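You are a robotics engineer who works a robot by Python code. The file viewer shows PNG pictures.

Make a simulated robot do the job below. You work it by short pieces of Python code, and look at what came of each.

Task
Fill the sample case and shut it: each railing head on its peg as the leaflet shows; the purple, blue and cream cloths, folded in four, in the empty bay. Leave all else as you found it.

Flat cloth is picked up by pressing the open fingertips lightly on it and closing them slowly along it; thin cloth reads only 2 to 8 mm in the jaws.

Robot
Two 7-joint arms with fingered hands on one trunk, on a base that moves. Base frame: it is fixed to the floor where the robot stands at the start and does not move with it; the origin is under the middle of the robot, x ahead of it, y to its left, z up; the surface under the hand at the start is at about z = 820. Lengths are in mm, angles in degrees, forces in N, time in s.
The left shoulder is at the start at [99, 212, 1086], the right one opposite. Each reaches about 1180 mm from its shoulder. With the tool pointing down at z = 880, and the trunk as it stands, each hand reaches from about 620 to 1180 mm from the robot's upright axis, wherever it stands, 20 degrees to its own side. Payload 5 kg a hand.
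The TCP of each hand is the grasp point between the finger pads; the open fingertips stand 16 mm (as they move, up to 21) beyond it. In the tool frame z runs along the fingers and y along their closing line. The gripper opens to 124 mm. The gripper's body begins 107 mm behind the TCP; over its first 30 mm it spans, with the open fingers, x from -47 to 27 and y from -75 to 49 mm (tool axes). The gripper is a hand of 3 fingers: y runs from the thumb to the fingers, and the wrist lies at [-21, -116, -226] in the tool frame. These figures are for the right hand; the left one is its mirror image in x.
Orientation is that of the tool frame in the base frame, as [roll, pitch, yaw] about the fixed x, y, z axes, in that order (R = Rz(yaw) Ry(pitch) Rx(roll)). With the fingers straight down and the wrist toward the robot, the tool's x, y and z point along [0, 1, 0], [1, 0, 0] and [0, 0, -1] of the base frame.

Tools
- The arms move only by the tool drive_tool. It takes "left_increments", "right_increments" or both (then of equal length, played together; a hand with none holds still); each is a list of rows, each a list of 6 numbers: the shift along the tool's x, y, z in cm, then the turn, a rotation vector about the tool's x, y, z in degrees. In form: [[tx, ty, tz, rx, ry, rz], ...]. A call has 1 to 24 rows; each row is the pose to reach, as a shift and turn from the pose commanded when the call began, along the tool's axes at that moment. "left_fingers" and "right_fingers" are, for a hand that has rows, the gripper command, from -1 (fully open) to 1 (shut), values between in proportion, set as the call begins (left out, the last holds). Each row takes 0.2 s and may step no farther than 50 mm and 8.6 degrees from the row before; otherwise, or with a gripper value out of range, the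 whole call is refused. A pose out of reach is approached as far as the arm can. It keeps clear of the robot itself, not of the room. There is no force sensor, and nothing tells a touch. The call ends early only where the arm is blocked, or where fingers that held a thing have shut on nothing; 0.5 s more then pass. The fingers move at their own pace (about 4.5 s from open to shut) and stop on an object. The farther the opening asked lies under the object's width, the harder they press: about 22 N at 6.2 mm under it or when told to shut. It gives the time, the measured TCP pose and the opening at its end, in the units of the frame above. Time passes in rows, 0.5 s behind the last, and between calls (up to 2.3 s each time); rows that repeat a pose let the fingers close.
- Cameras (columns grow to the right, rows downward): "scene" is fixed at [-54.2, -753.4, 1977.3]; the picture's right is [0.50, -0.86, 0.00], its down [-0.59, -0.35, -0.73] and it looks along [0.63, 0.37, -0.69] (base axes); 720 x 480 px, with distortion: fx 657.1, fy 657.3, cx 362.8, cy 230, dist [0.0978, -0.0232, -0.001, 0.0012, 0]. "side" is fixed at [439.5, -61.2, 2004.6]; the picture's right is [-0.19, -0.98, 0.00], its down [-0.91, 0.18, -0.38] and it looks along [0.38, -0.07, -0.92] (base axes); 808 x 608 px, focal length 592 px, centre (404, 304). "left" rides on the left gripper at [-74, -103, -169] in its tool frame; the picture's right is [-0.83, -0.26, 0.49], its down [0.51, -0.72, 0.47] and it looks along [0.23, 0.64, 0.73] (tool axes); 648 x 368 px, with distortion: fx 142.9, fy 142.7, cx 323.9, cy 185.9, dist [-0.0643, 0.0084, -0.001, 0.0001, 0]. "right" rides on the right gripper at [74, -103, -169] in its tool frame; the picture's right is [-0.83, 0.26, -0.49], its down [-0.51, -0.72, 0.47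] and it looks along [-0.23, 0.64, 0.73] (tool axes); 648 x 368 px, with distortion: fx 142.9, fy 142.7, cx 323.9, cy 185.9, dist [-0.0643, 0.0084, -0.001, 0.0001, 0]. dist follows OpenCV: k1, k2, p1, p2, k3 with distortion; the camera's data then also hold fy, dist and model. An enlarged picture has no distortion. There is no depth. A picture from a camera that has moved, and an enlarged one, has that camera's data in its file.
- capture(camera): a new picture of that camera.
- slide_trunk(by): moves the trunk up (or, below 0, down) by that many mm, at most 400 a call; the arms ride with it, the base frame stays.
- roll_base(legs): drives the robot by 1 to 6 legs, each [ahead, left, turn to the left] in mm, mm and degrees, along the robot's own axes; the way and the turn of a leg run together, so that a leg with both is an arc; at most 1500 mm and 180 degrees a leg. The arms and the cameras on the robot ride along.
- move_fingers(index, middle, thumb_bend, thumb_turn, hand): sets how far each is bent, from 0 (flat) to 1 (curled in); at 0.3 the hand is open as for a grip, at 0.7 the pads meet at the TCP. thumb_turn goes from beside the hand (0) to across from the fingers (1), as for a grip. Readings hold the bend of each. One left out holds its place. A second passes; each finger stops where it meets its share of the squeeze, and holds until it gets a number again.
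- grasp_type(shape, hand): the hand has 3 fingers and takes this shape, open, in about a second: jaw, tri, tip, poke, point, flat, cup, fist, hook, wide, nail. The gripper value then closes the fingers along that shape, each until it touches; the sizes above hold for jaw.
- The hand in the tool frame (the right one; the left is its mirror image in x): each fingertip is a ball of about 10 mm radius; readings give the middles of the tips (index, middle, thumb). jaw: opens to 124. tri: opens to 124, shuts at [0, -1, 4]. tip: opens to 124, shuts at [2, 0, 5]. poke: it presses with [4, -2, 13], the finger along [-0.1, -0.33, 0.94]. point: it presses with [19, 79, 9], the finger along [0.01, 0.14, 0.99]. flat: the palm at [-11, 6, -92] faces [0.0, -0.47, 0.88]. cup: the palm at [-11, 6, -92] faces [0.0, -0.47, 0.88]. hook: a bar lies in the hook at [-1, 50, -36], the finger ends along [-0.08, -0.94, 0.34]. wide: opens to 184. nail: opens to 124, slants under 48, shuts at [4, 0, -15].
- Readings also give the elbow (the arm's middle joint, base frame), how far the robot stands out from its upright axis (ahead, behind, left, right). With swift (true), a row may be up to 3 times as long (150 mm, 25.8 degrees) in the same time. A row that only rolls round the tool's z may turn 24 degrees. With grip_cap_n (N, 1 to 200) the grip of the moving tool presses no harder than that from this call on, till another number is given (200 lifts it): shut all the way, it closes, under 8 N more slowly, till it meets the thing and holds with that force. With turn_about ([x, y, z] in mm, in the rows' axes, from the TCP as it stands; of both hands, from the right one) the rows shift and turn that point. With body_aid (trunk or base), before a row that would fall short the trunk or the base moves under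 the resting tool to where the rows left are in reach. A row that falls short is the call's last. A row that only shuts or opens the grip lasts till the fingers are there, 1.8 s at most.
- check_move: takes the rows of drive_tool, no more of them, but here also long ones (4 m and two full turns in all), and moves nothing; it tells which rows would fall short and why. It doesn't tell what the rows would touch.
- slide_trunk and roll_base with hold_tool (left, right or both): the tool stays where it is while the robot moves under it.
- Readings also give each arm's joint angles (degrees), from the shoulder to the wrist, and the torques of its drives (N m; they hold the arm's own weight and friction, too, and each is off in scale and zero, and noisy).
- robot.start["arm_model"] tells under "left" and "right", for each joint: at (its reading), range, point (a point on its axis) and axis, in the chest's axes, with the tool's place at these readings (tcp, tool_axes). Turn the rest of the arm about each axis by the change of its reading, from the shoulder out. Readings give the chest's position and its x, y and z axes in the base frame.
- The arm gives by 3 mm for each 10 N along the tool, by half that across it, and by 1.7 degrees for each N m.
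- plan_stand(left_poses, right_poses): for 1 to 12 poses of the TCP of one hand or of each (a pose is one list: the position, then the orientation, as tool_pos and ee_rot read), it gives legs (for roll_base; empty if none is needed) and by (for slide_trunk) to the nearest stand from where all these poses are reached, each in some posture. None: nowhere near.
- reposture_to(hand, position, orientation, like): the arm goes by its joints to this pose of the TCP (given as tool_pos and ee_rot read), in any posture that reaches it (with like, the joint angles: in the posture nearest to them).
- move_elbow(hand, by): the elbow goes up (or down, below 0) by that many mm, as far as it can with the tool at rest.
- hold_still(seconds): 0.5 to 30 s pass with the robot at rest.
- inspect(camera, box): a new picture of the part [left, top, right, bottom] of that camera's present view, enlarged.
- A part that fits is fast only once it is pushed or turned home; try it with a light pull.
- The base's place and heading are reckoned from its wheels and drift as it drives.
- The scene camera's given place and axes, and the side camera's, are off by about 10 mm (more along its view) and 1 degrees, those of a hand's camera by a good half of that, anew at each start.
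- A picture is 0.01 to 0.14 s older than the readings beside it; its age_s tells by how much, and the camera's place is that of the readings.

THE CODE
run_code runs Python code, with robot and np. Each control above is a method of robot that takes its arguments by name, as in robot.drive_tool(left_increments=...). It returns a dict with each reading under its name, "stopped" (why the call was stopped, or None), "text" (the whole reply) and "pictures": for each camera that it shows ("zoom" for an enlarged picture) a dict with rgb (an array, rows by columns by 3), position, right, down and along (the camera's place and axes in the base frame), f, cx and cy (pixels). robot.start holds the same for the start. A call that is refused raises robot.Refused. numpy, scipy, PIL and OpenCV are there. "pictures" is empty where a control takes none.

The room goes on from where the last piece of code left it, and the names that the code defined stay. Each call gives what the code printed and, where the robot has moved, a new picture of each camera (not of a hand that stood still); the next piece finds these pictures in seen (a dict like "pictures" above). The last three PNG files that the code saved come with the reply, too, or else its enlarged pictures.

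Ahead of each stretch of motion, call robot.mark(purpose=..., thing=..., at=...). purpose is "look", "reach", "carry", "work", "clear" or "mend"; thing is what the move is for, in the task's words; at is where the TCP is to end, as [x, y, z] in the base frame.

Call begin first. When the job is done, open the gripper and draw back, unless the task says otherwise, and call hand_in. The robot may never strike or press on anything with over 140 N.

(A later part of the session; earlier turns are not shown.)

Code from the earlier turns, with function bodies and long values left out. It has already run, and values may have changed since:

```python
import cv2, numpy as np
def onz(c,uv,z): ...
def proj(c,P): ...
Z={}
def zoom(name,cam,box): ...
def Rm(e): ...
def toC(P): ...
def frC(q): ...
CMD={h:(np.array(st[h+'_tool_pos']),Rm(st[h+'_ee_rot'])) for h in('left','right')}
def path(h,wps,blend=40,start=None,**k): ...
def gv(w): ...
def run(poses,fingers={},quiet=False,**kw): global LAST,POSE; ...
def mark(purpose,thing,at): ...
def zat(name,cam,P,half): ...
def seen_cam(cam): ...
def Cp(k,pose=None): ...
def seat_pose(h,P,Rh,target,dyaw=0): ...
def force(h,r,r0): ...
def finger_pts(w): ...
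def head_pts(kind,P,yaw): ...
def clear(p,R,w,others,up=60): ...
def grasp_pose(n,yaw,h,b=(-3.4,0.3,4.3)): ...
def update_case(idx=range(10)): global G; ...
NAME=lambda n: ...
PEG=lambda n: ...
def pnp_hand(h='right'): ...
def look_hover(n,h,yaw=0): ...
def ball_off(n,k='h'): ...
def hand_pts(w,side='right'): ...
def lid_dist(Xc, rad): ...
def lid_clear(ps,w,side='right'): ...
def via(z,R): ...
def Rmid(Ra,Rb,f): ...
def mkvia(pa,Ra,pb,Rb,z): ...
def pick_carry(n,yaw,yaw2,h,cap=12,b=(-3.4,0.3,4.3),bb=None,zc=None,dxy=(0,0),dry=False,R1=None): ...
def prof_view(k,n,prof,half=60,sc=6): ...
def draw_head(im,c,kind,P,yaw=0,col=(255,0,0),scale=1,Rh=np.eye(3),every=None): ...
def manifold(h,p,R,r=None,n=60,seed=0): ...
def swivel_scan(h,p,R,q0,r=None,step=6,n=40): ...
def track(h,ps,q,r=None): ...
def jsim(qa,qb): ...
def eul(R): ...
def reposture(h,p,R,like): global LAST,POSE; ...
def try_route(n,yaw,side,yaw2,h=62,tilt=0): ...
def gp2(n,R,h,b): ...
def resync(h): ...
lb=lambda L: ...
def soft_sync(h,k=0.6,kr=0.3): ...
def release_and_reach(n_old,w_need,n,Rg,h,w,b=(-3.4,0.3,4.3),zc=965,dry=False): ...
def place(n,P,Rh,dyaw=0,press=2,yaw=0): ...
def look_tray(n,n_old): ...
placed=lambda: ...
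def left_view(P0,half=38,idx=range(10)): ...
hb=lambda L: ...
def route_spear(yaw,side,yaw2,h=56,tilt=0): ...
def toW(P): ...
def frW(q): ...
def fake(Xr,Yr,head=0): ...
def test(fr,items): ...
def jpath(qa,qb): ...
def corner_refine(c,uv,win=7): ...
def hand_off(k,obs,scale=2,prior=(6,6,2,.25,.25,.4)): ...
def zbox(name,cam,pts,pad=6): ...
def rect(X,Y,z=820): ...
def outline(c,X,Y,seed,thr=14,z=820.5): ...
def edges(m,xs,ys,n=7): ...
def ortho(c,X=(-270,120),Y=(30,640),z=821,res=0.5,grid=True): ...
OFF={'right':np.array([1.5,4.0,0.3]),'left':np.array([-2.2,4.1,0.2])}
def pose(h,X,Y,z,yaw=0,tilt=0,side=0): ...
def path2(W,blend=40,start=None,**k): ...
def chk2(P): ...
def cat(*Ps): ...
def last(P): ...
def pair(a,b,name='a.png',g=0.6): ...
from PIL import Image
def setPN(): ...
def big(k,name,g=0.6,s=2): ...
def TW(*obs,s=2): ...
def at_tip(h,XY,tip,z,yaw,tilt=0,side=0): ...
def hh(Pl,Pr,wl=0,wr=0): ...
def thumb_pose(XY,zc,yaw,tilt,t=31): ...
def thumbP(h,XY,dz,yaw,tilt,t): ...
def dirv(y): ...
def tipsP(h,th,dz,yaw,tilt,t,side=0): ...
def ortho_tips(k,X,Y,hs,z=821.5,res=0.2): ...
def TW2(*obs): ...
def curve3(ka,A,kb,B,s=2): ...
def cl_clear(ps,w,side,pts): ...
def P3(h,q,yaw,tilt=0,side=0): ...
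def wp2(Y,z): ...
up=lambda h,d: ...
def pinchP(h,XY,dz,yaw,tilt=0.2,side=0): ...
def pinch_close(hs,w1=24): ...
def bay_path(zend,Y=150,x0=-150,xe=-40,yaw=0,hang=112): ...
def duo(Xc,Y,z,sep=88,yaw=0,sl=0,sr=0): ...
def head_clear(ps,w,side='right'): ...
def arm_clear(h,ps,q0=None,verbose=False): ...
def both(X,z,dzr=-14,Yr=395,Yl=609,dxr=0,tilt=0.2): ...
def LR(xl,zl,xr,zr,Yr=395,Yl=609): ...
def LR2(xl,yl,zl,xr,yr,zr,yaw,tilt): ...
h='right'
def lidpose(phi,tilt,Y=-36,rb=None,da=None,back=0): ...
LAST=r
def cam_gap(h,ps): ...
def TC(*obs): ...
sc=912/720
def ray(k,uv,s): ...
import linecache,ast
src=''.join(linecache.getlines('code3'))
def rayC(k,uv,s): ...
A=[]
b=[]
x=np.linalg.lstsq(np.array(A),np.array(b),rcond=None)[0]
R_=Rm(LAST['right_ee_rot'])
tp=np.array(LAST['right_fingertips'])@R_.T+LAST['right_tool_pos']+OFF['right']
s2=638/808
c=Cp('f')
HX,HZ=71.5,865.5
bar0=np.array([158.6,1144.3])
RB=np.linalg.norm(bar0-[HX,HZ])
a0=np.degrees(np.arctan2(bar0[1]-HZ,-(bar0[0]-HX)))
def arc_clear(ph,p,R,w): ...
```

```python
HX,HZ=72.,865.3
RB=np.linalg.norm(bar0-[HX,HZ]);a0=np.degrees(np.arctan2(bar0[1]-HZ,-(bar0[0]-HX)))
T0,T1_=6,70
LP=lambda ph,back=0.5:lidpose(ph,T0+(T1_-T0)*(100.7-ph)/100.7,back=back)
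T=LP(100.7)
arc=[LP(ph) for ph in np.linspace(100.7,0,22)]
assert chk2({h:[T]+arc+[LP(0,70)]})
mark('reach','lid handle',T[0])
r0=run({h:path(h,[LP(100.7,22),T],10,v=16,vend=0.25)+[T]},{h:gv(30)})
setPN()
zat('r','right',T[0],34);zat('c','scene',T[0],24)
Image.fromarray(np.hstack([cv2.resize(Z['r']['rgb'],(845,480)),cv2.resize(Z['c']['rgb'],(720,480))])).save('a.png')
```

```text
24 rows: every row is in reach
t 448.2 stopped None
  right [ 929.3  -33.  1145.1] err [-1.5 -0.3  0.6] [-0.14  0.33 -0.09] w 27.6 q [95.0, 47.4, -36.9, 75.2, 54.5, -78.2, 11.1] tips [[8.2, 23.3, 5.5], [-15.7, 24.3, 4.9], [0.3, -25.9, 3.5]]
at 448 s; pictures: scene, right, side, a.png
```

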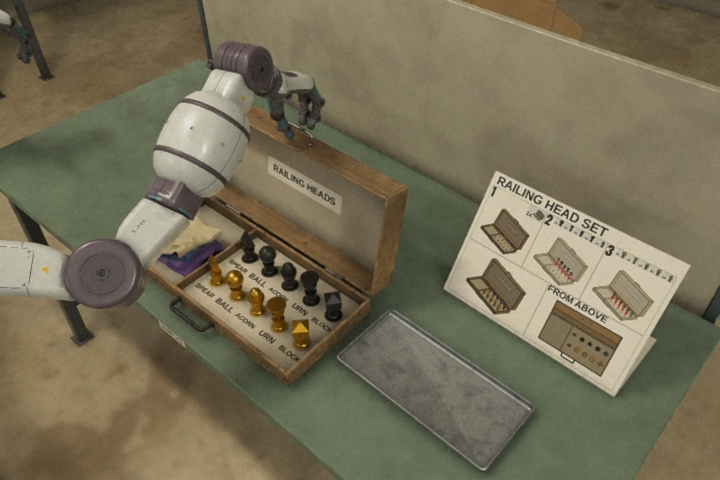

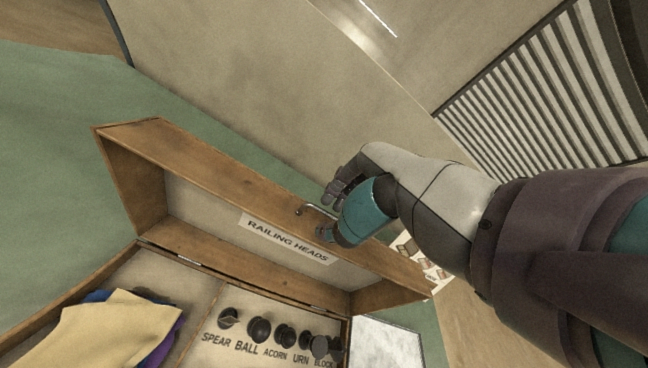

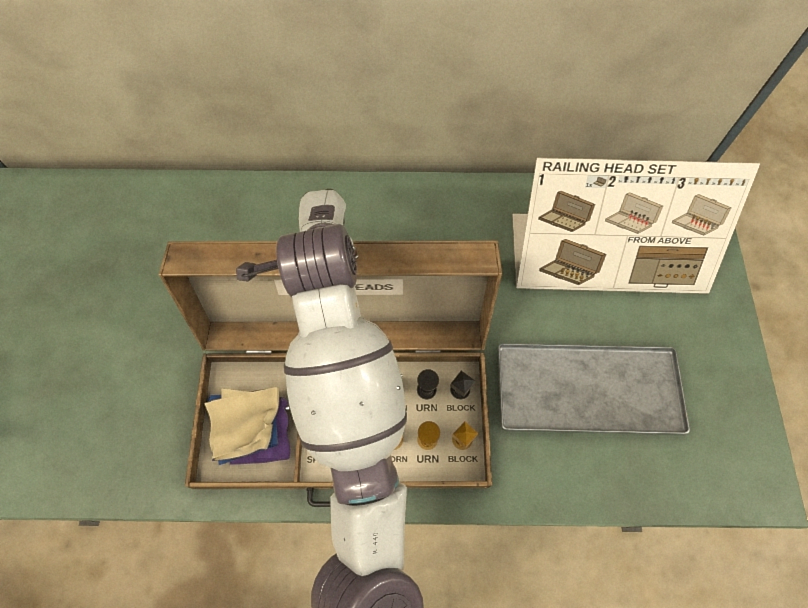

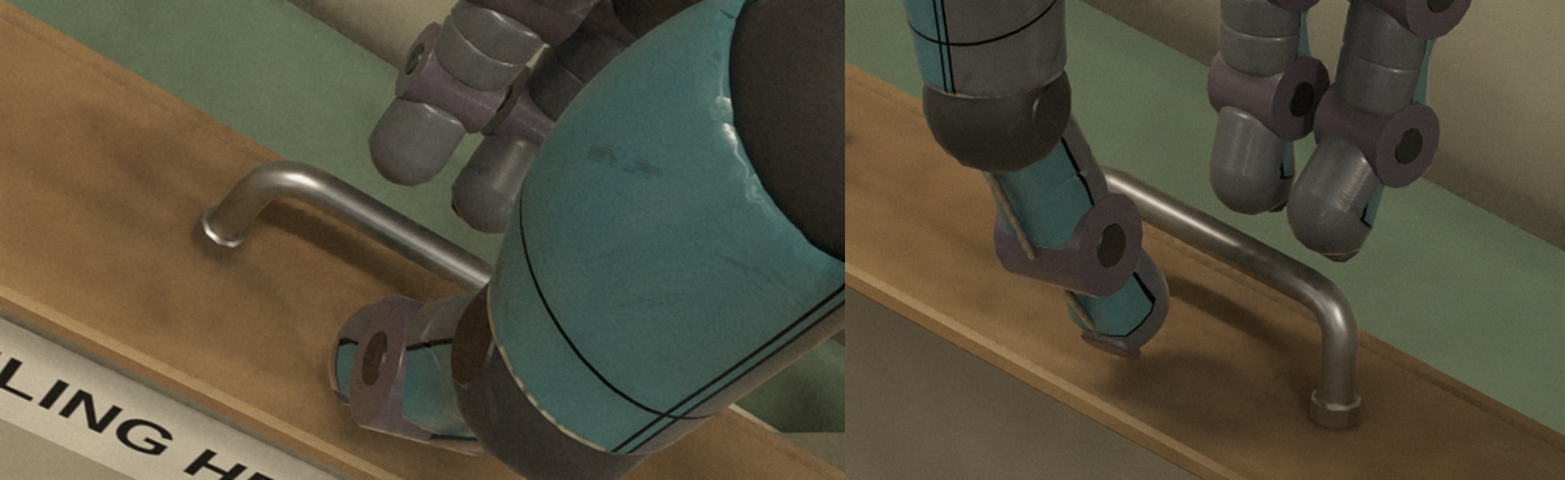

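```python
mark('work','lid',LP(0)[0])
r1=run({h:[T]*5},{h:1.0})
print('force',force(h,r1,r0).round(1))
assert 3<r1['right_grip_width']<16
def arcrows(p0,p1,n):
    s=np.linspace(0,1,n+1)[1:];v=np.minimum(1,np.minimum((np.arange(n)+.7)/3.5,(n-np.arange(n)-.3)/3.5));s=np.cumsum(v)/v.sum()
    return [LP(p0+(p1-p0)*f) for f in s]
r2=run({h:arcrows(100.7,62,13)})
print(toW(r2['right_elbow']).round())
setPN()
zat('r','right',CMD[h][0],34);zat('c','scene',CMD[h][0],26)
Image.fromarray(np.hstack([cv2.resize(Z['r']['rgb'],(845,480)),cv2.resize(Z['c']['rgb'],(720,480))])).save('a.png')
```

```text
t 451.0 stopped None
  right [ 929.9  -33.  1144.2] err [-0.9 -0.3 -0.3] [-0.14  0.33  0.01] w 1.7 q [95.0, 47.4, -36.9, 75.2, 54.5, -78.1, 11.0] tips [[8.2, 10.8, 4.6], [-16.6, 9.5, 5.1], [-0.2, -11.6, 2.7]]
force [-0.7  1.9 -4.4]
Traceback (most recent call last):
  File "code209", line 4, in <module>
    assert 3<r1['right_grip_width']<16
           ^^^^^^^^^^^^^^^^^^^^^^^^^^^
AssertionError
at 451 s; pictures: scene, right, side
```

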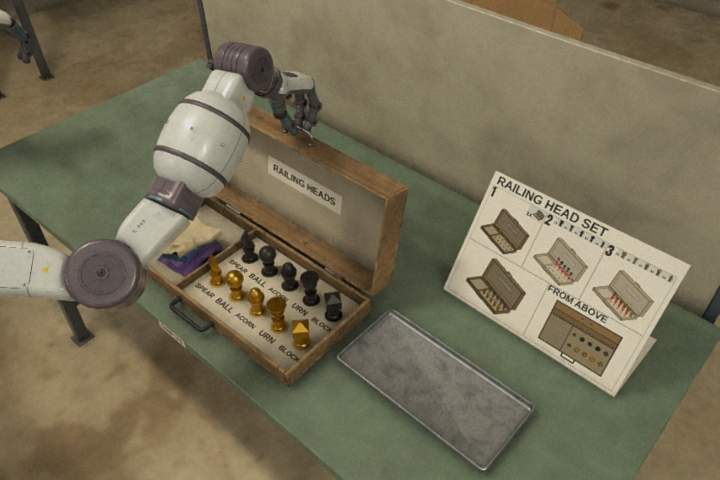

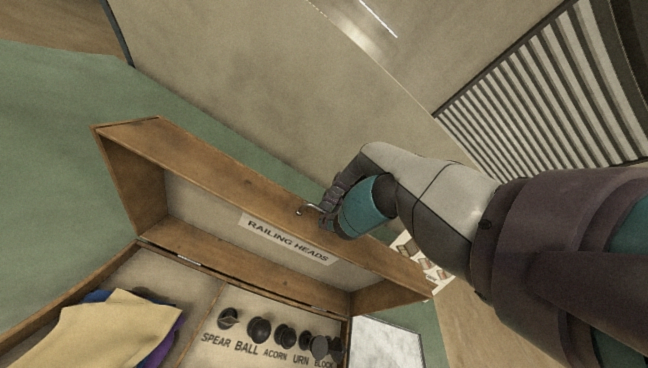

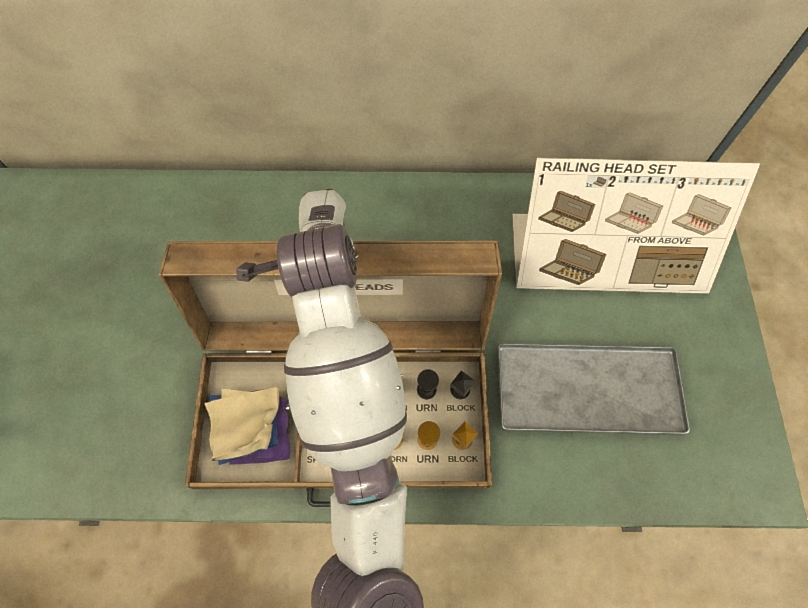

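```python
setPN()
zat('r','right',CMD[h][0],24);zat('c','scene',CMD[h][0],17)
im=np.hstack([cv2.resize(Z['r']['rgb'],(845,480)),cv2.resize(Z['c']['rgb'],(720,480))])
Image.fromarray((255*(im/255.)**0.65).astype(np.uint8)).save('a.png')
zat('l','left',CMD[h][0],14);big('l','b.png',s=1.5,g=0.7)
```

```text
at 451 s; pictures: a.png, b.png
```

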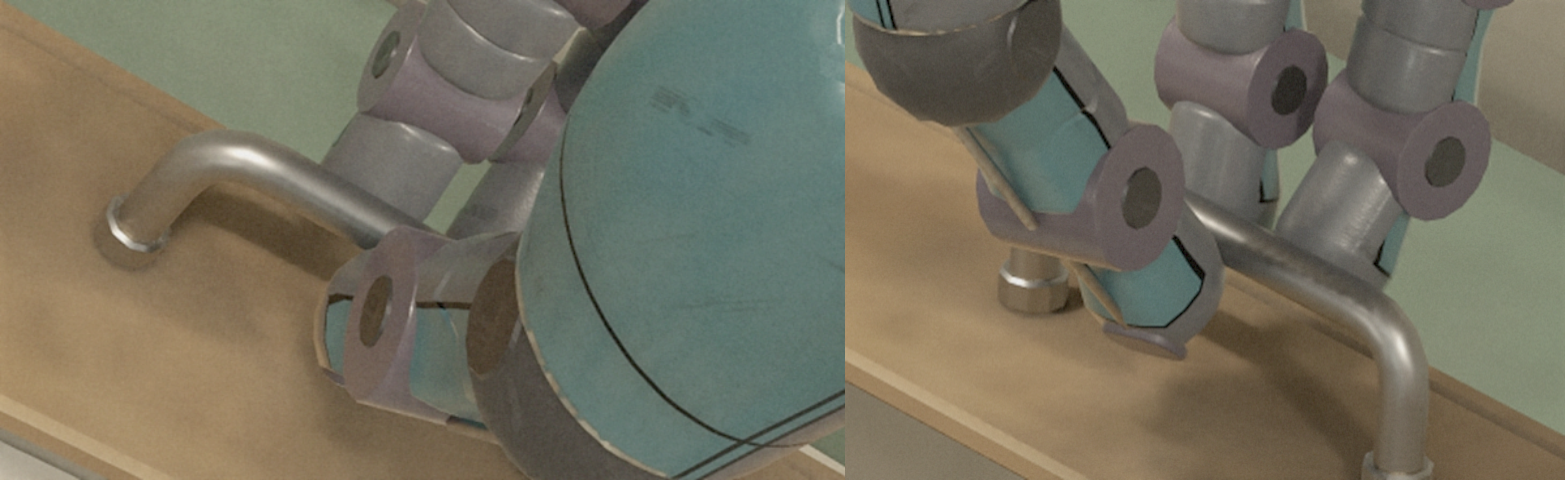

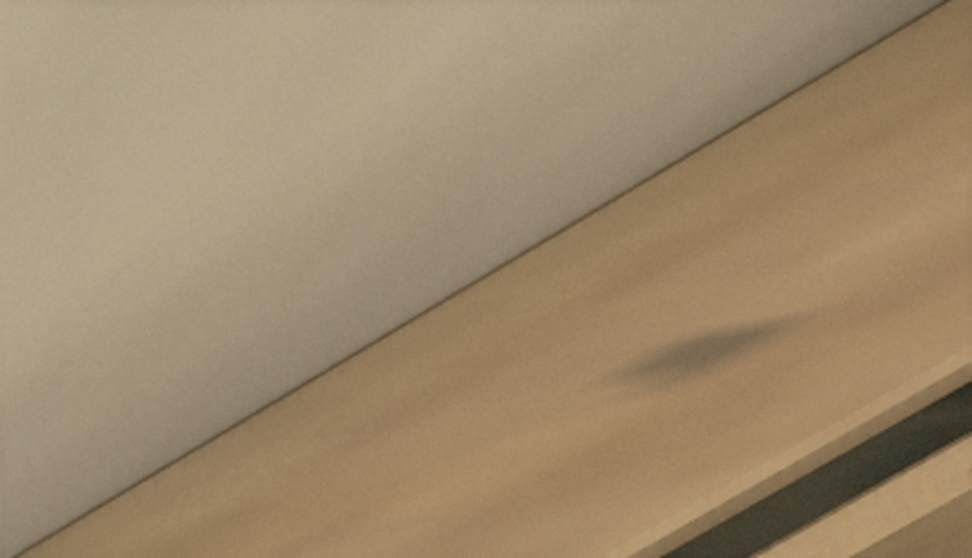

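```python
def arcrows(p0,p1,n):
    v=np.minimum(1,np.minimum((np.arange(n)+.7)/3.5,(n-np.arange(n)-.3)/3.5));s=np.cumsum(v)/v.sum()
    return [LP(p0+(p1-p0)*f) for f in s]
mark('work','lid',LP(0)[0])
r2=run({h:arcrows(100.7,60,13)})
print(toW(r2['right_elbow']).round())
setPN()
zat('r','right',CMD[h][0],24);zat('c','scene',CMD[h][0],20)
im=np.hstack([cv2.resize(Z['r']['rgb'],(845,480)),cv2.resize(Z['c']['rgb'],(720,480))])
Image.fromarray((255*(im/255.)**0.65).astype(np.uint8)).save('a.png')
```

```text
t 453.9 stopped None
  right [ 730.7    3.6 1135.3] err [-0.68 -2.12  1.88] [-0.09  0.08 -0.29] w 1.0 q [51.1, 90.5, -22.4, 121.2, 40.8, -37.4, 55.9] tips [[7.9, 9.3, 4.8], [-16.6, 9.5, 5.1], [0.3, -13.0, 2.9]]
[-660. -249. 1253.]
at 454 s; pictures: scene, right, side, a.png
```

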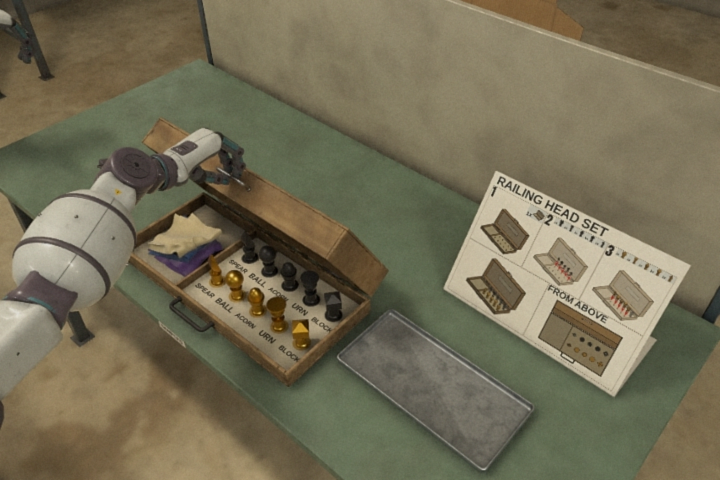

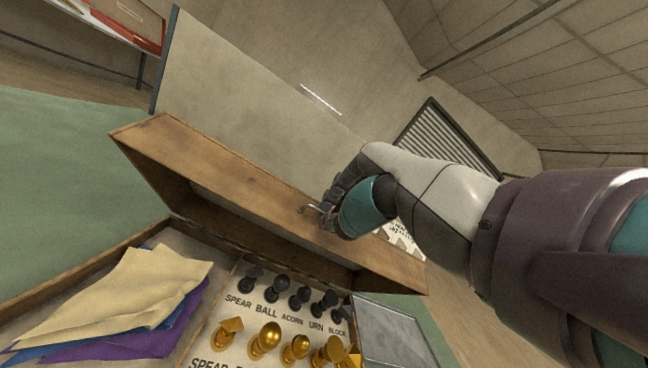

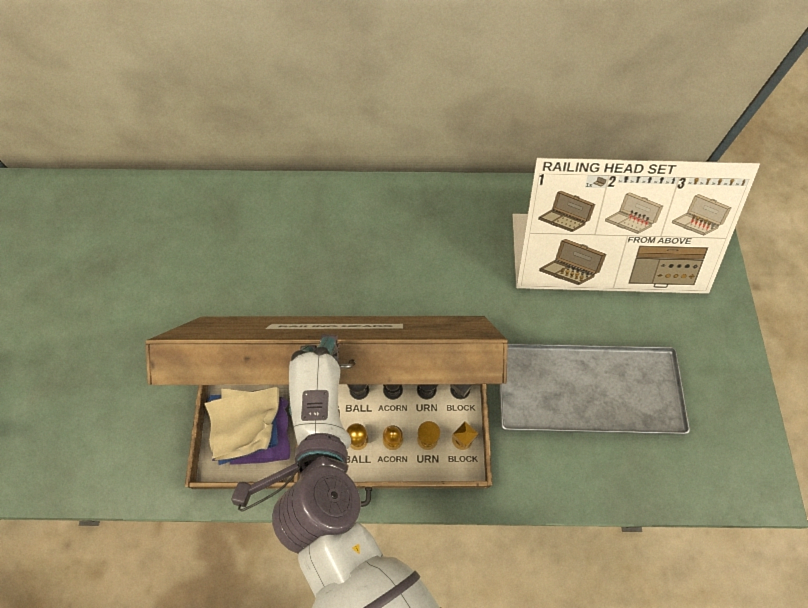

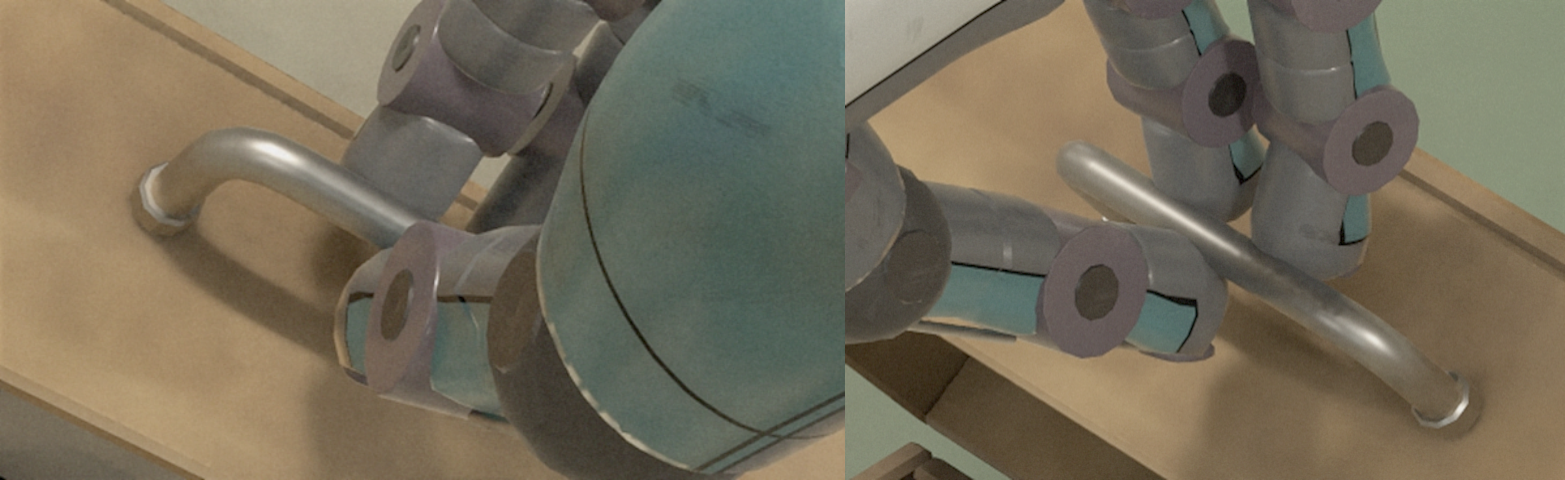

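```python
rows=arcrows(60,5,21)
assert chk2({h:rows+[LP(0),LP(0,60)]})
r3=run({h:rows})
print(toW(r3['right_elbow']).round())
setPN()
zat('r','right',CMD[h][0],70);big('r','a.png',s=1.6,g=0.7)
zbox('l','left',[frC([x,y,z]) for x in(-195,75) for y in(200,255) for z in(820,940)]);big('l','b.png',s=1.6,g=0.7)
zbox('c','scene',[frC([x,y,z]) for x in(-195,75) for y in(-323,255) for z in(820,940)]);big('c','c.png',s=1.4,g=0.7)
```

```text
23 rows: every row is in reach
t 458.5 stopped None
  right [563.   36.2 928.4] err [-1.31 -1.71  4.74] [ 0.04  0.22 -0.19] w 0.7 q [65.2, 93.7, -94.7, 124.1, -80.5, -71.8, 148.4] tips [[9.0, 9.2, 5.5], [-16.6, 8.6, 4.6], [-0.6, -12.4, 4.0]]
[-694. -249. 1242.]
at 458 s; pictures: scene, right, side, a.png, b.png, c.png
```

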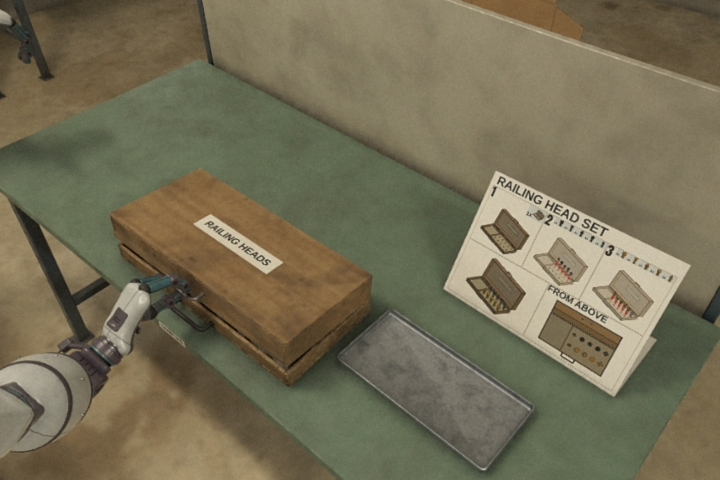

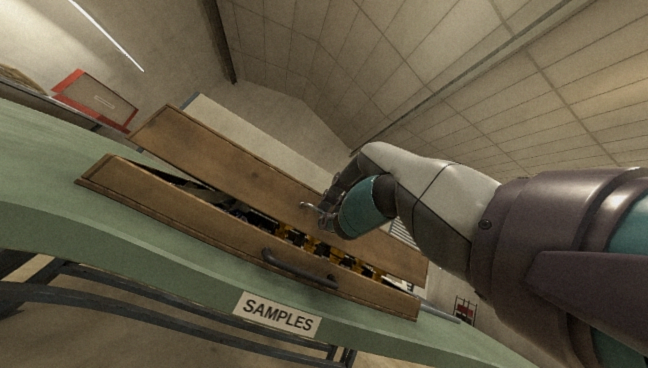

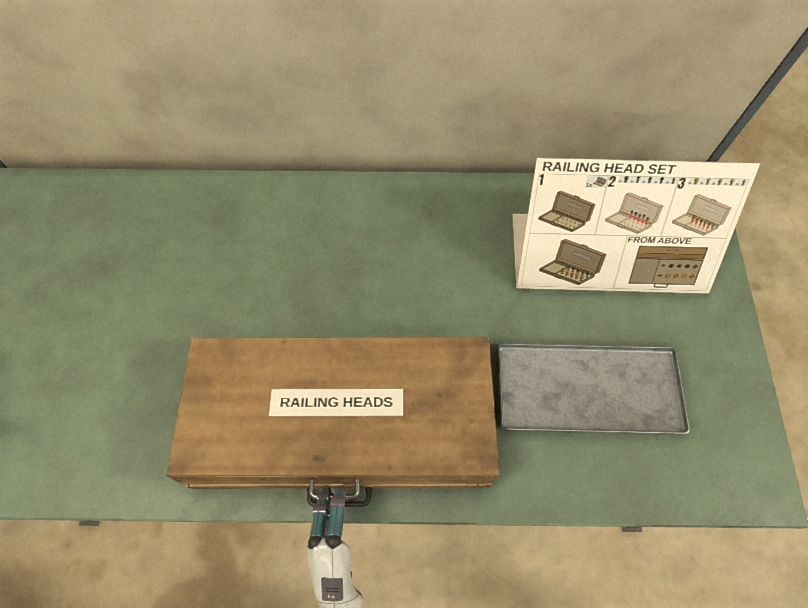

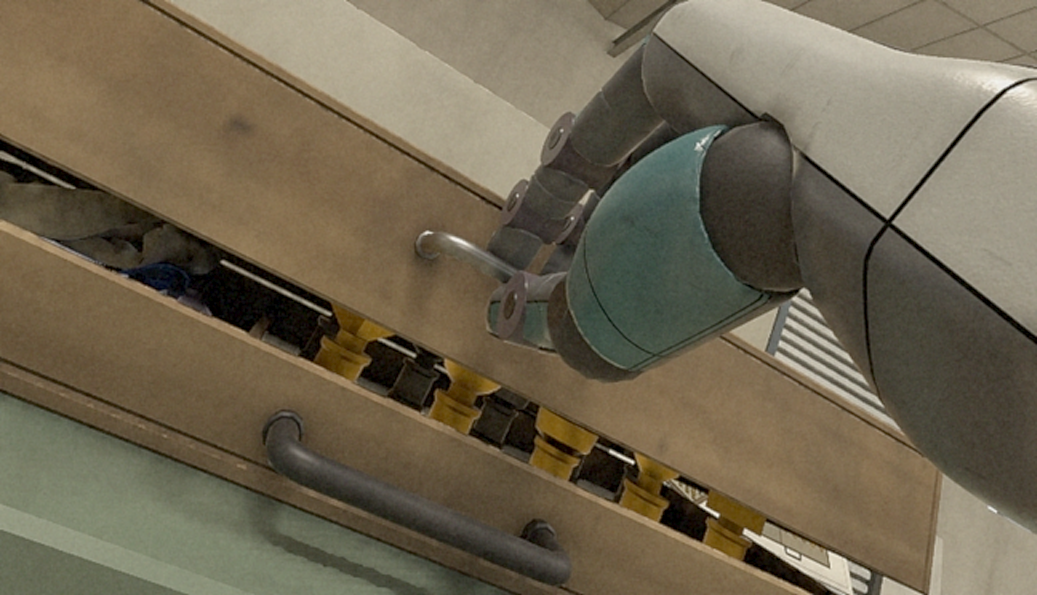

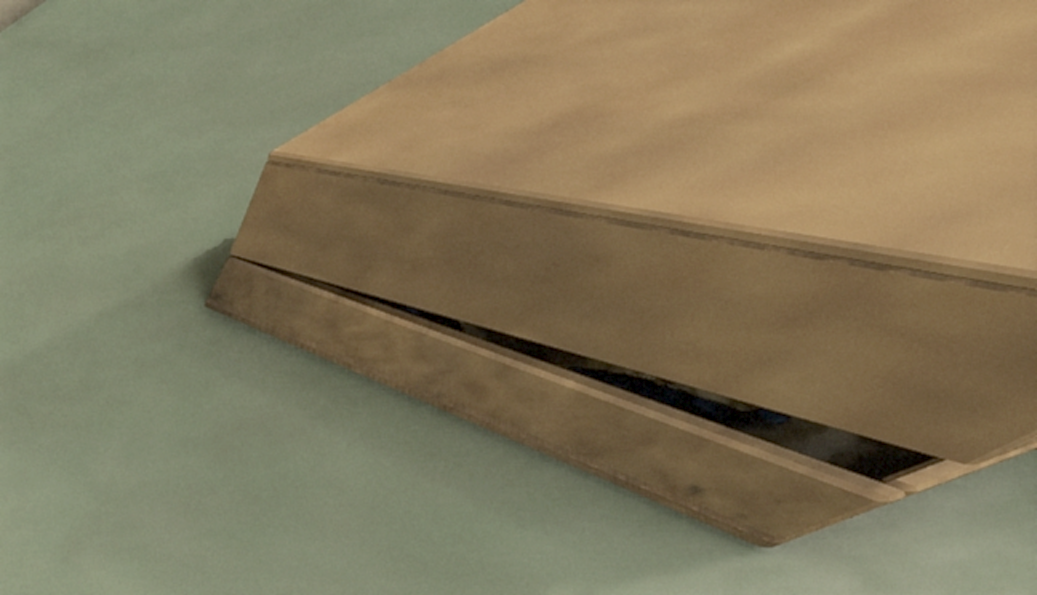

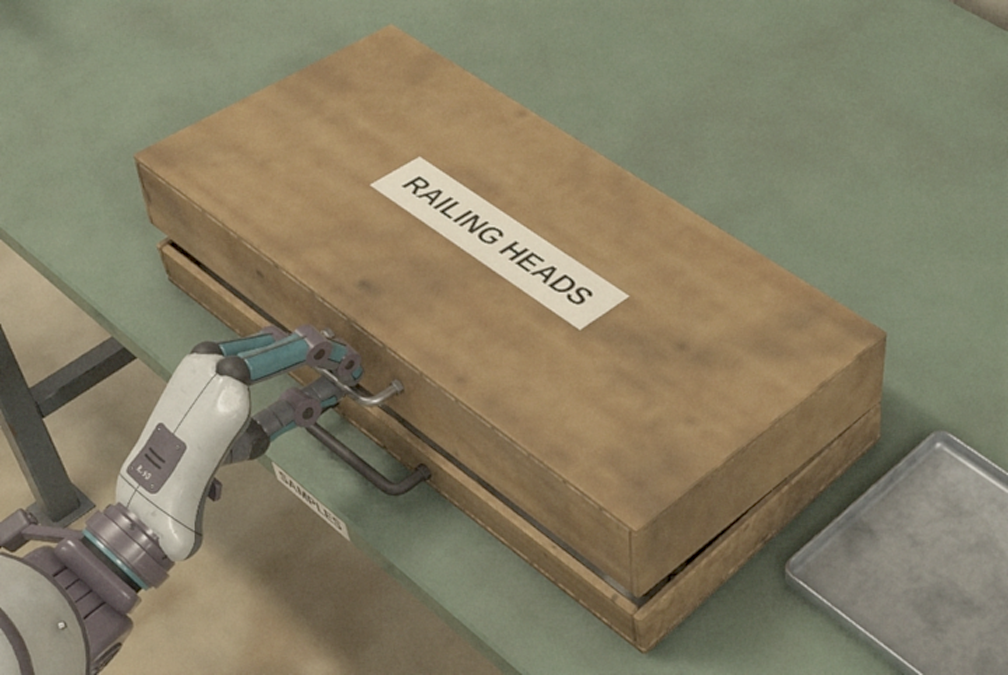

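```python
print('lid corner',TC(('l',(968,463),1.6),('c',(152,221),1.4)),'case corner',TC(('l',(905,496),1.6),('c',(159,244),1.4)))
c=Cp('c')
def onX(uv,X):
    o,d=rayC('c',uv,1.4);return (o+d*(X-o[0])/d[0]).round(1)
print(onX((633,598),-189),onX((637,612),-189),onX((152,221),-189),onX((159,244),-189))
print(LAST['right_joint torques'],toC(np.array(LAST['right_tool_pos'])+OFF['right']).round(1),toC(CMD[h][0]+OFF['right']).round(1),toC(LP(0)[0]+OFF['right']).round(1))
```

```text
lid corner (array([-186.6,  248.7,  887.1]), [0.9, 0.9]) case corner (array([-188.7,  246. ,  863.6]), [0.7, 0.7])
[-189.  -316.7  882. ] [-189.  -319.   867.6] [-189.   245.   890.5] [-189.   247.   862.6]
[11.66, 18.42, 9.17, 12.39, -2.91, -2.27, 0.55] [-215.6  -34.4  928.7] [-214.7  -32.5  924. ] [-218.7  -32.5  898.8]
at 458 s; pictures: none, as the robot has not moved
```

```python
rows=[LP(p) for p in(4.3,3.2,2.1,1.1,0.3,-0.3,-0.7,-0.7)]
r4=run({h:rows})
print('force change',force(h,r4,r3).round(1),r4['right_joint torques'])
setPN()
zat('r','right',CMD[h][0],70);big('r','a.png',s=1.6,g=0.7)
zbox('l','left',[frC([x,y,z]) for x in(-195,75) for y in(200,255) for z in(820,940)]);big('l','b.png',s=1.6,g=0.7)
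zbox('c','scene',[frC([x,y,z]) for x in(-195,75) for y in(-323,255) for z in(820,940)]);big('c','c.png',s=1.4,g=0.7)
```

```text
t 460.3 stopped None
  right [559.1  37.2 903.3] err [-0.89 -1.55  8.39] [ 0.09 -0.07  0.01] w 0.7 q [63.0, 89.6, -96.1, 119.7, -84.3, -78.2, 149.9] tips [[8.6, 9.7, 5.0], [-15.7, 11.8, 4.9], [-0.3, -12.1, 4.3]]
force change [ 1.2 -1.6 10.5] [6.24, 17.19, 3.85, 9.84, -2.3, 0.36, 0.58]
at 460 s; pictures: scene, right, side, a.png, b.png, c.png
```

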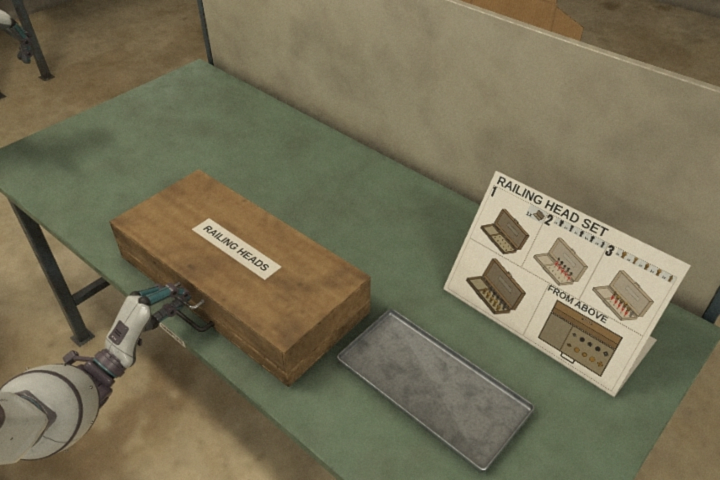

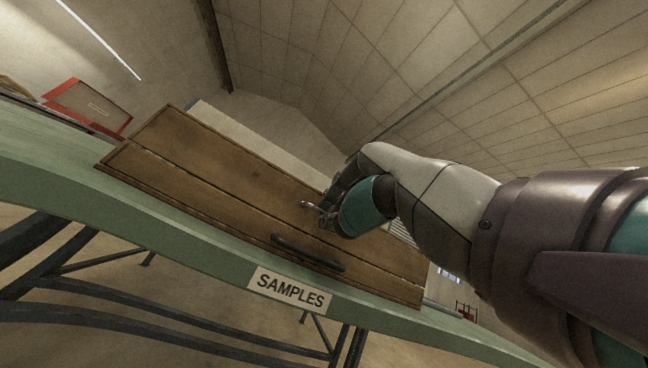

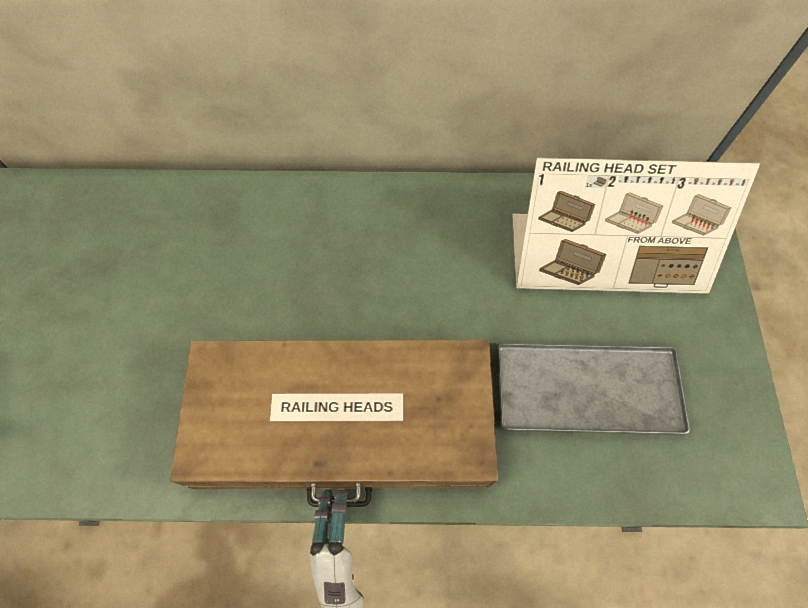

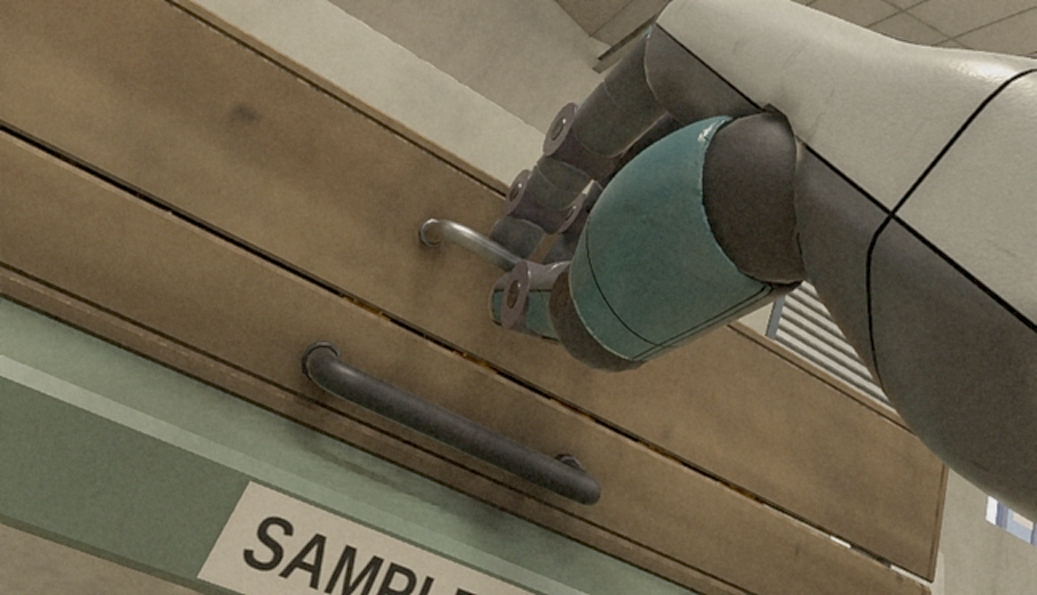

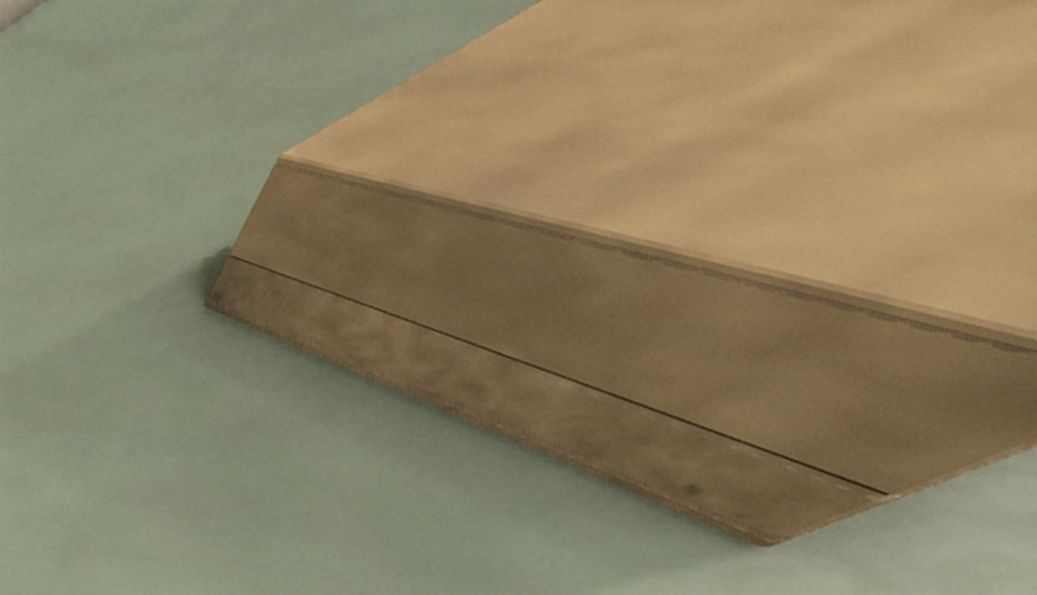

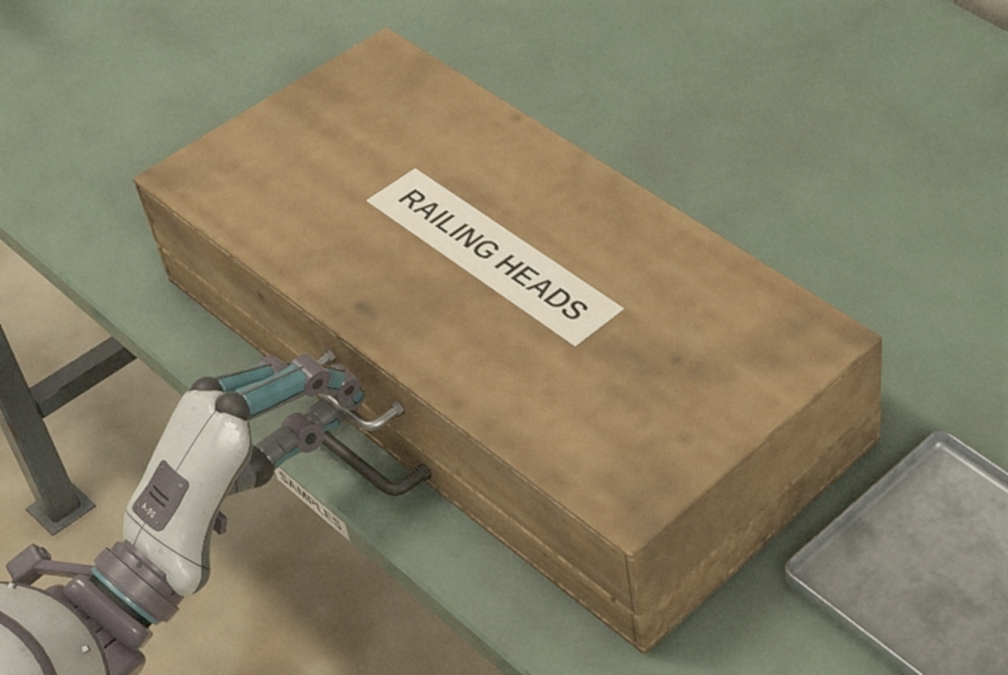

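```python
zat('l1','left',frC([55,249,864]),16);zat('l2','left',frC([-170,249,864]),22)
zat('r1','right',frC([-189,60,864]),20);zat('r2','right',frC([-189,-36,864]),26)
f=lambda k:cv2.resize(Z[k]['rgb'],(648,368))
im=np.vstack([np.hstack([f('l1'),f('l2')]),np.hstack([f('r1'),f('r2')])]);Image.fromarray((255*(im/255.)**0.65).astype(np.uint8)).save('a.png')
for k,P in(('l1',[55,249,864]),('l2',[-170,249,864]),('r1',[-189,60,864]),('r2',[-189,-36,864])):
    c=Cp(k);a=proj(c,frC(P));b=proj(c,frC(np.array(P)+[0,0,1.]));print(k,a.round(),(b-a).round(2))
zat('c1','scene',frC([-175,-320,864]),14);zat('c2','scene',frC([55,-322,864]),14);pair('c1','c2','b.png')
```

```text
l1 [330. 181.] [ 1.64 -2.96]
l2 [462. 186.] [ 5.66 -2.58]
r1 [366. 202.] [ 3.59 -5.49]
r2 [348. 193.] [ 1.92 -4.19]
at 460 s; pictures: a.png, b.png
```

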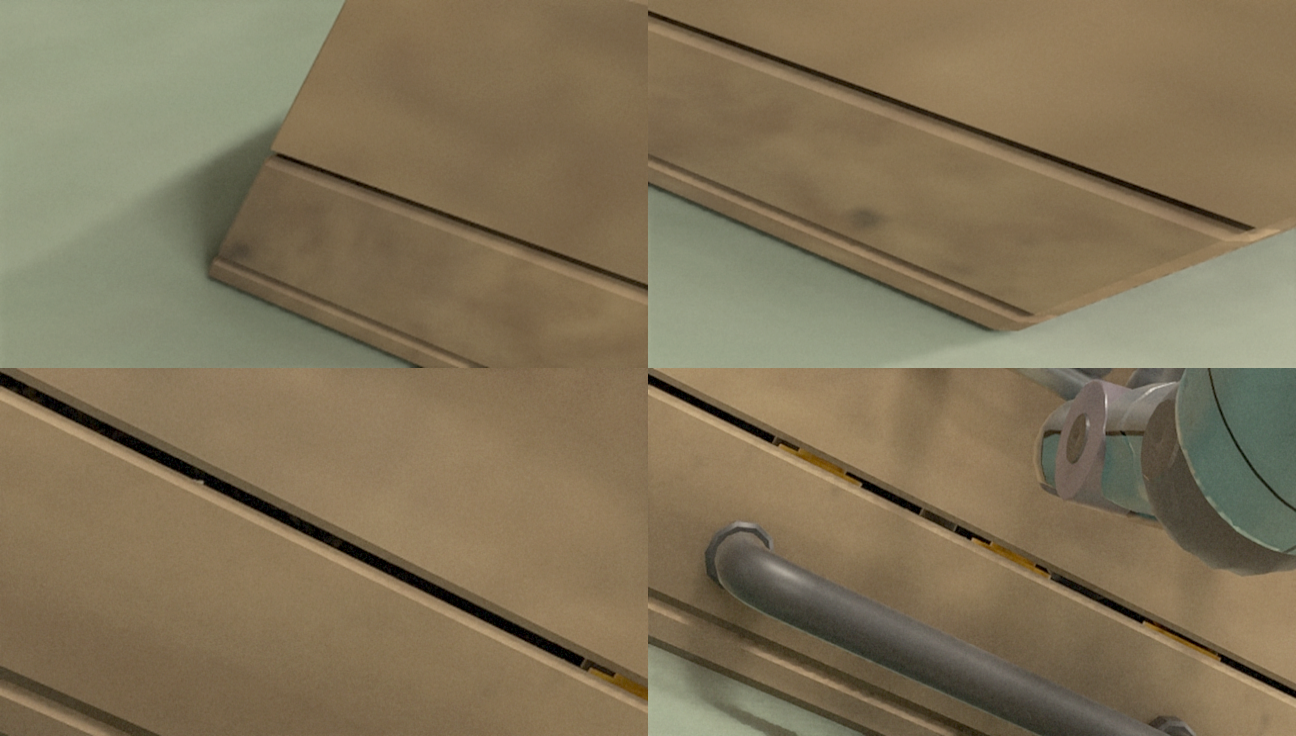

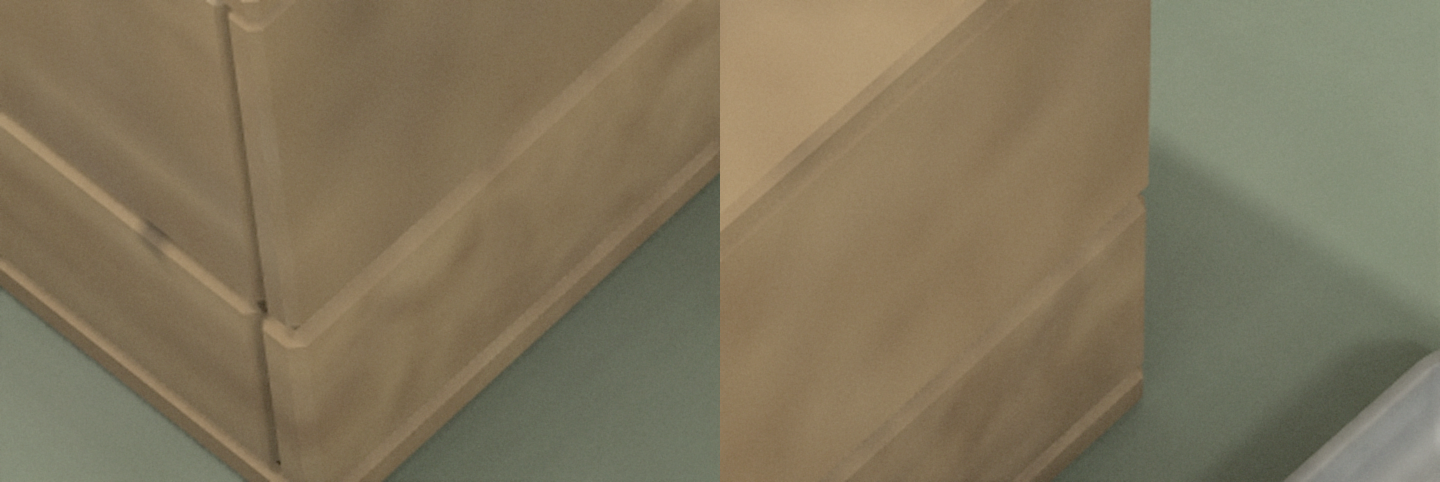

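```python
from scipy.ndimage import map_coordinates
def seam(X):
    zat('t','left',frC([X,249,864]),14);c=Cp('t');zs=np.arange(850,880,0.1);prof=[]
    for dx in np.linspace(-6,6,13):
        uv=proj(c,np.array([frC([X+dx,249,z]) for z in zs]));prof.append(map_coordinates(c['rgb'].astype(float).mean(2),[uv[:,1]-.5,uv[:,0]-.5],order=1))
    p=np.mean(prof,0);i=p.argmin();ref=np.median(p[i+25:i+60]);half=(ref+p[i])/2
    lo=i
    while p[lo]<half:lo-=1
    hi=i
    while p[hi]<half:hi+=1
    return round(zs[lo],1),round(zs[hi],1),round((hi-lo)*.1,1),round(float(np.clip(1-p[max(0,i-25):i+25]/ref,0,1).sum()*.1),2)
for X in(45,-10,-65,-120,-165):print(X,seam(X))
```

```text
45 (np.float64(864.5), np.float64(866.3), np.float64(1.8), 1.81)
-10 (np.float64(864.4), np.float64(866.1), np.float64(1.7), 1.48)
-65 (np.float64(864.3), np.float64(866.0), np.float64(1.7), 1.63)
-120 (np.float64(864.0), np.float64(865.9), np.float64(1.9), 1.84)
-165 (np.float64(864.0), np.float64(865.8), np.float64(1.8), 1.76)
at 460 s; pictures: 873_zoom.png, 874_zoom.png, 875_zoom.png
```

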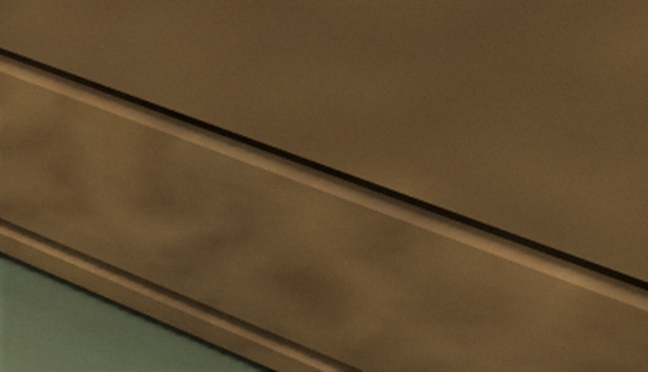

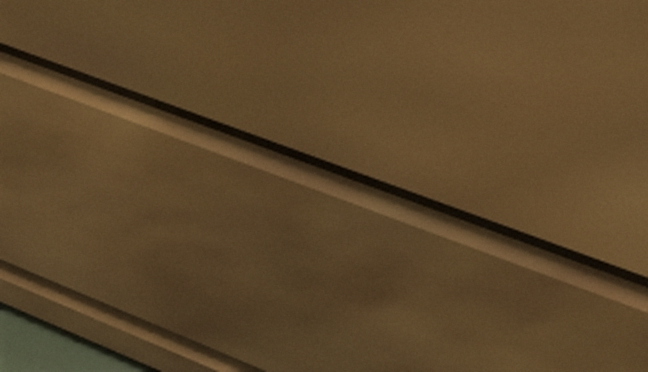

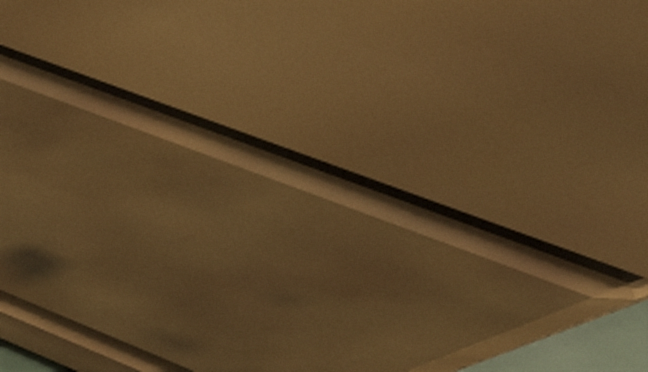

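```python
p0,R0=LP(0.35)
print(toC(p0+OFF['right']).round(1),arc_clear(0,p0,R0,28))
back1=(p0-R0[:,2]*45,R0);back2=(p0-R0[:,2]*125+[0,0,20],R0)
ps=path(h,[back1,back2],20,start=(p0,R0),v=26)
print([arc_clear(0,p,R,min(124,28+max(0,i-2)*6)) for i,(p,R) in enumerate(ps)])
assert chk2({h:[(p0,R0)]+ps})
mark('clear','lid',back2[0])
r=run({h:[(p0,R0)]*4},{h:gv(28)})
assert r['right_grip_width']>20
run({h:ps[:4]},quiet=True)
r=run({h:ps[4:]+[ps[-1]]*8,'left':[CMD['left']]},{h:-1.0,'left':-1.0})
setPN()
for X in(45,-65,-165):print(X,seam(X))
zbox('c','scene',[frC([x,y,z]) for x in(-260,75) for y in(-323,255) for z in(820,940)]);big('c','c.png',s=1.4,g=0.7)
zbox('r','right',[frC([x,y,z]) for x in(-195,) for y in(-323,255) for z in(820,940)]);big('r','a.png',s=1.6,g=0.7)
```

```text
[-218.5  -32.5  900.5] (4.8, 12.0, 42.5)
[(11.7, 15.4, 45.0), (26.2, 23.9, 51.4), (46.8, 42.3, 62.5), (67.8, 63.2, 76.5), (89.7, 85.1, 94.1), (111.2, 106.0, 112.1), (125.8, 119.8, 124.2), (132.5, 125.5, 128.9)]
9 rows: every row is in reach
t 462.3 stopped None
  right [558.6  39.2 902.5] err [-1.97  0.57  2.26] [ 0.09 -0.04  0.01] w 28.3 q [63.0, 89.8, -96.1, 120.1, -83.9, -77.7, 149.6] tips [[7.7, 24.1, 5.2], [-15.9, 24.5, 4.2], [-0.5, -25.6, 3.1]]
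t 466.0 stopped None
  right [444.4  61.7 965.1] err [-1.    0.87  1.65] [0.01 0.08 0.01] w 116.2 q [58.6, 103.2, -101.5, 132.4, -91.1, -84.5, 150.8] tips [[9.2, 70.7, 3.6], [-16.5, 72.0, 5.2], [-0.4, -72.1, 2.2]]
  left [ 835.2  768.6 1119.9] err [-1.6 -0.3  0.7] [-0.25  0.26 -0.  ] w 117.5 q [87.2, 63.3, -41.3, 123.9, 61.6, -92.0, 48.8] tips [[-9.6, 69.4, 5.2], [15.7, 72.7, 6.2], [0.8, -72.5, 1.7]]
45 (np.float64(864.8), np.float64(866.6), np.float64(1.8), 1.8)
-65 (np.float64(864.4), np.float64(866.2), np.float64(1.8), 1.69)
-165 (np.float64(864.2), np.float64(866.0), np.float64(1.8), 1.74)
at 468 s; pictures: scene, right, left, side, c.png, a.png
```

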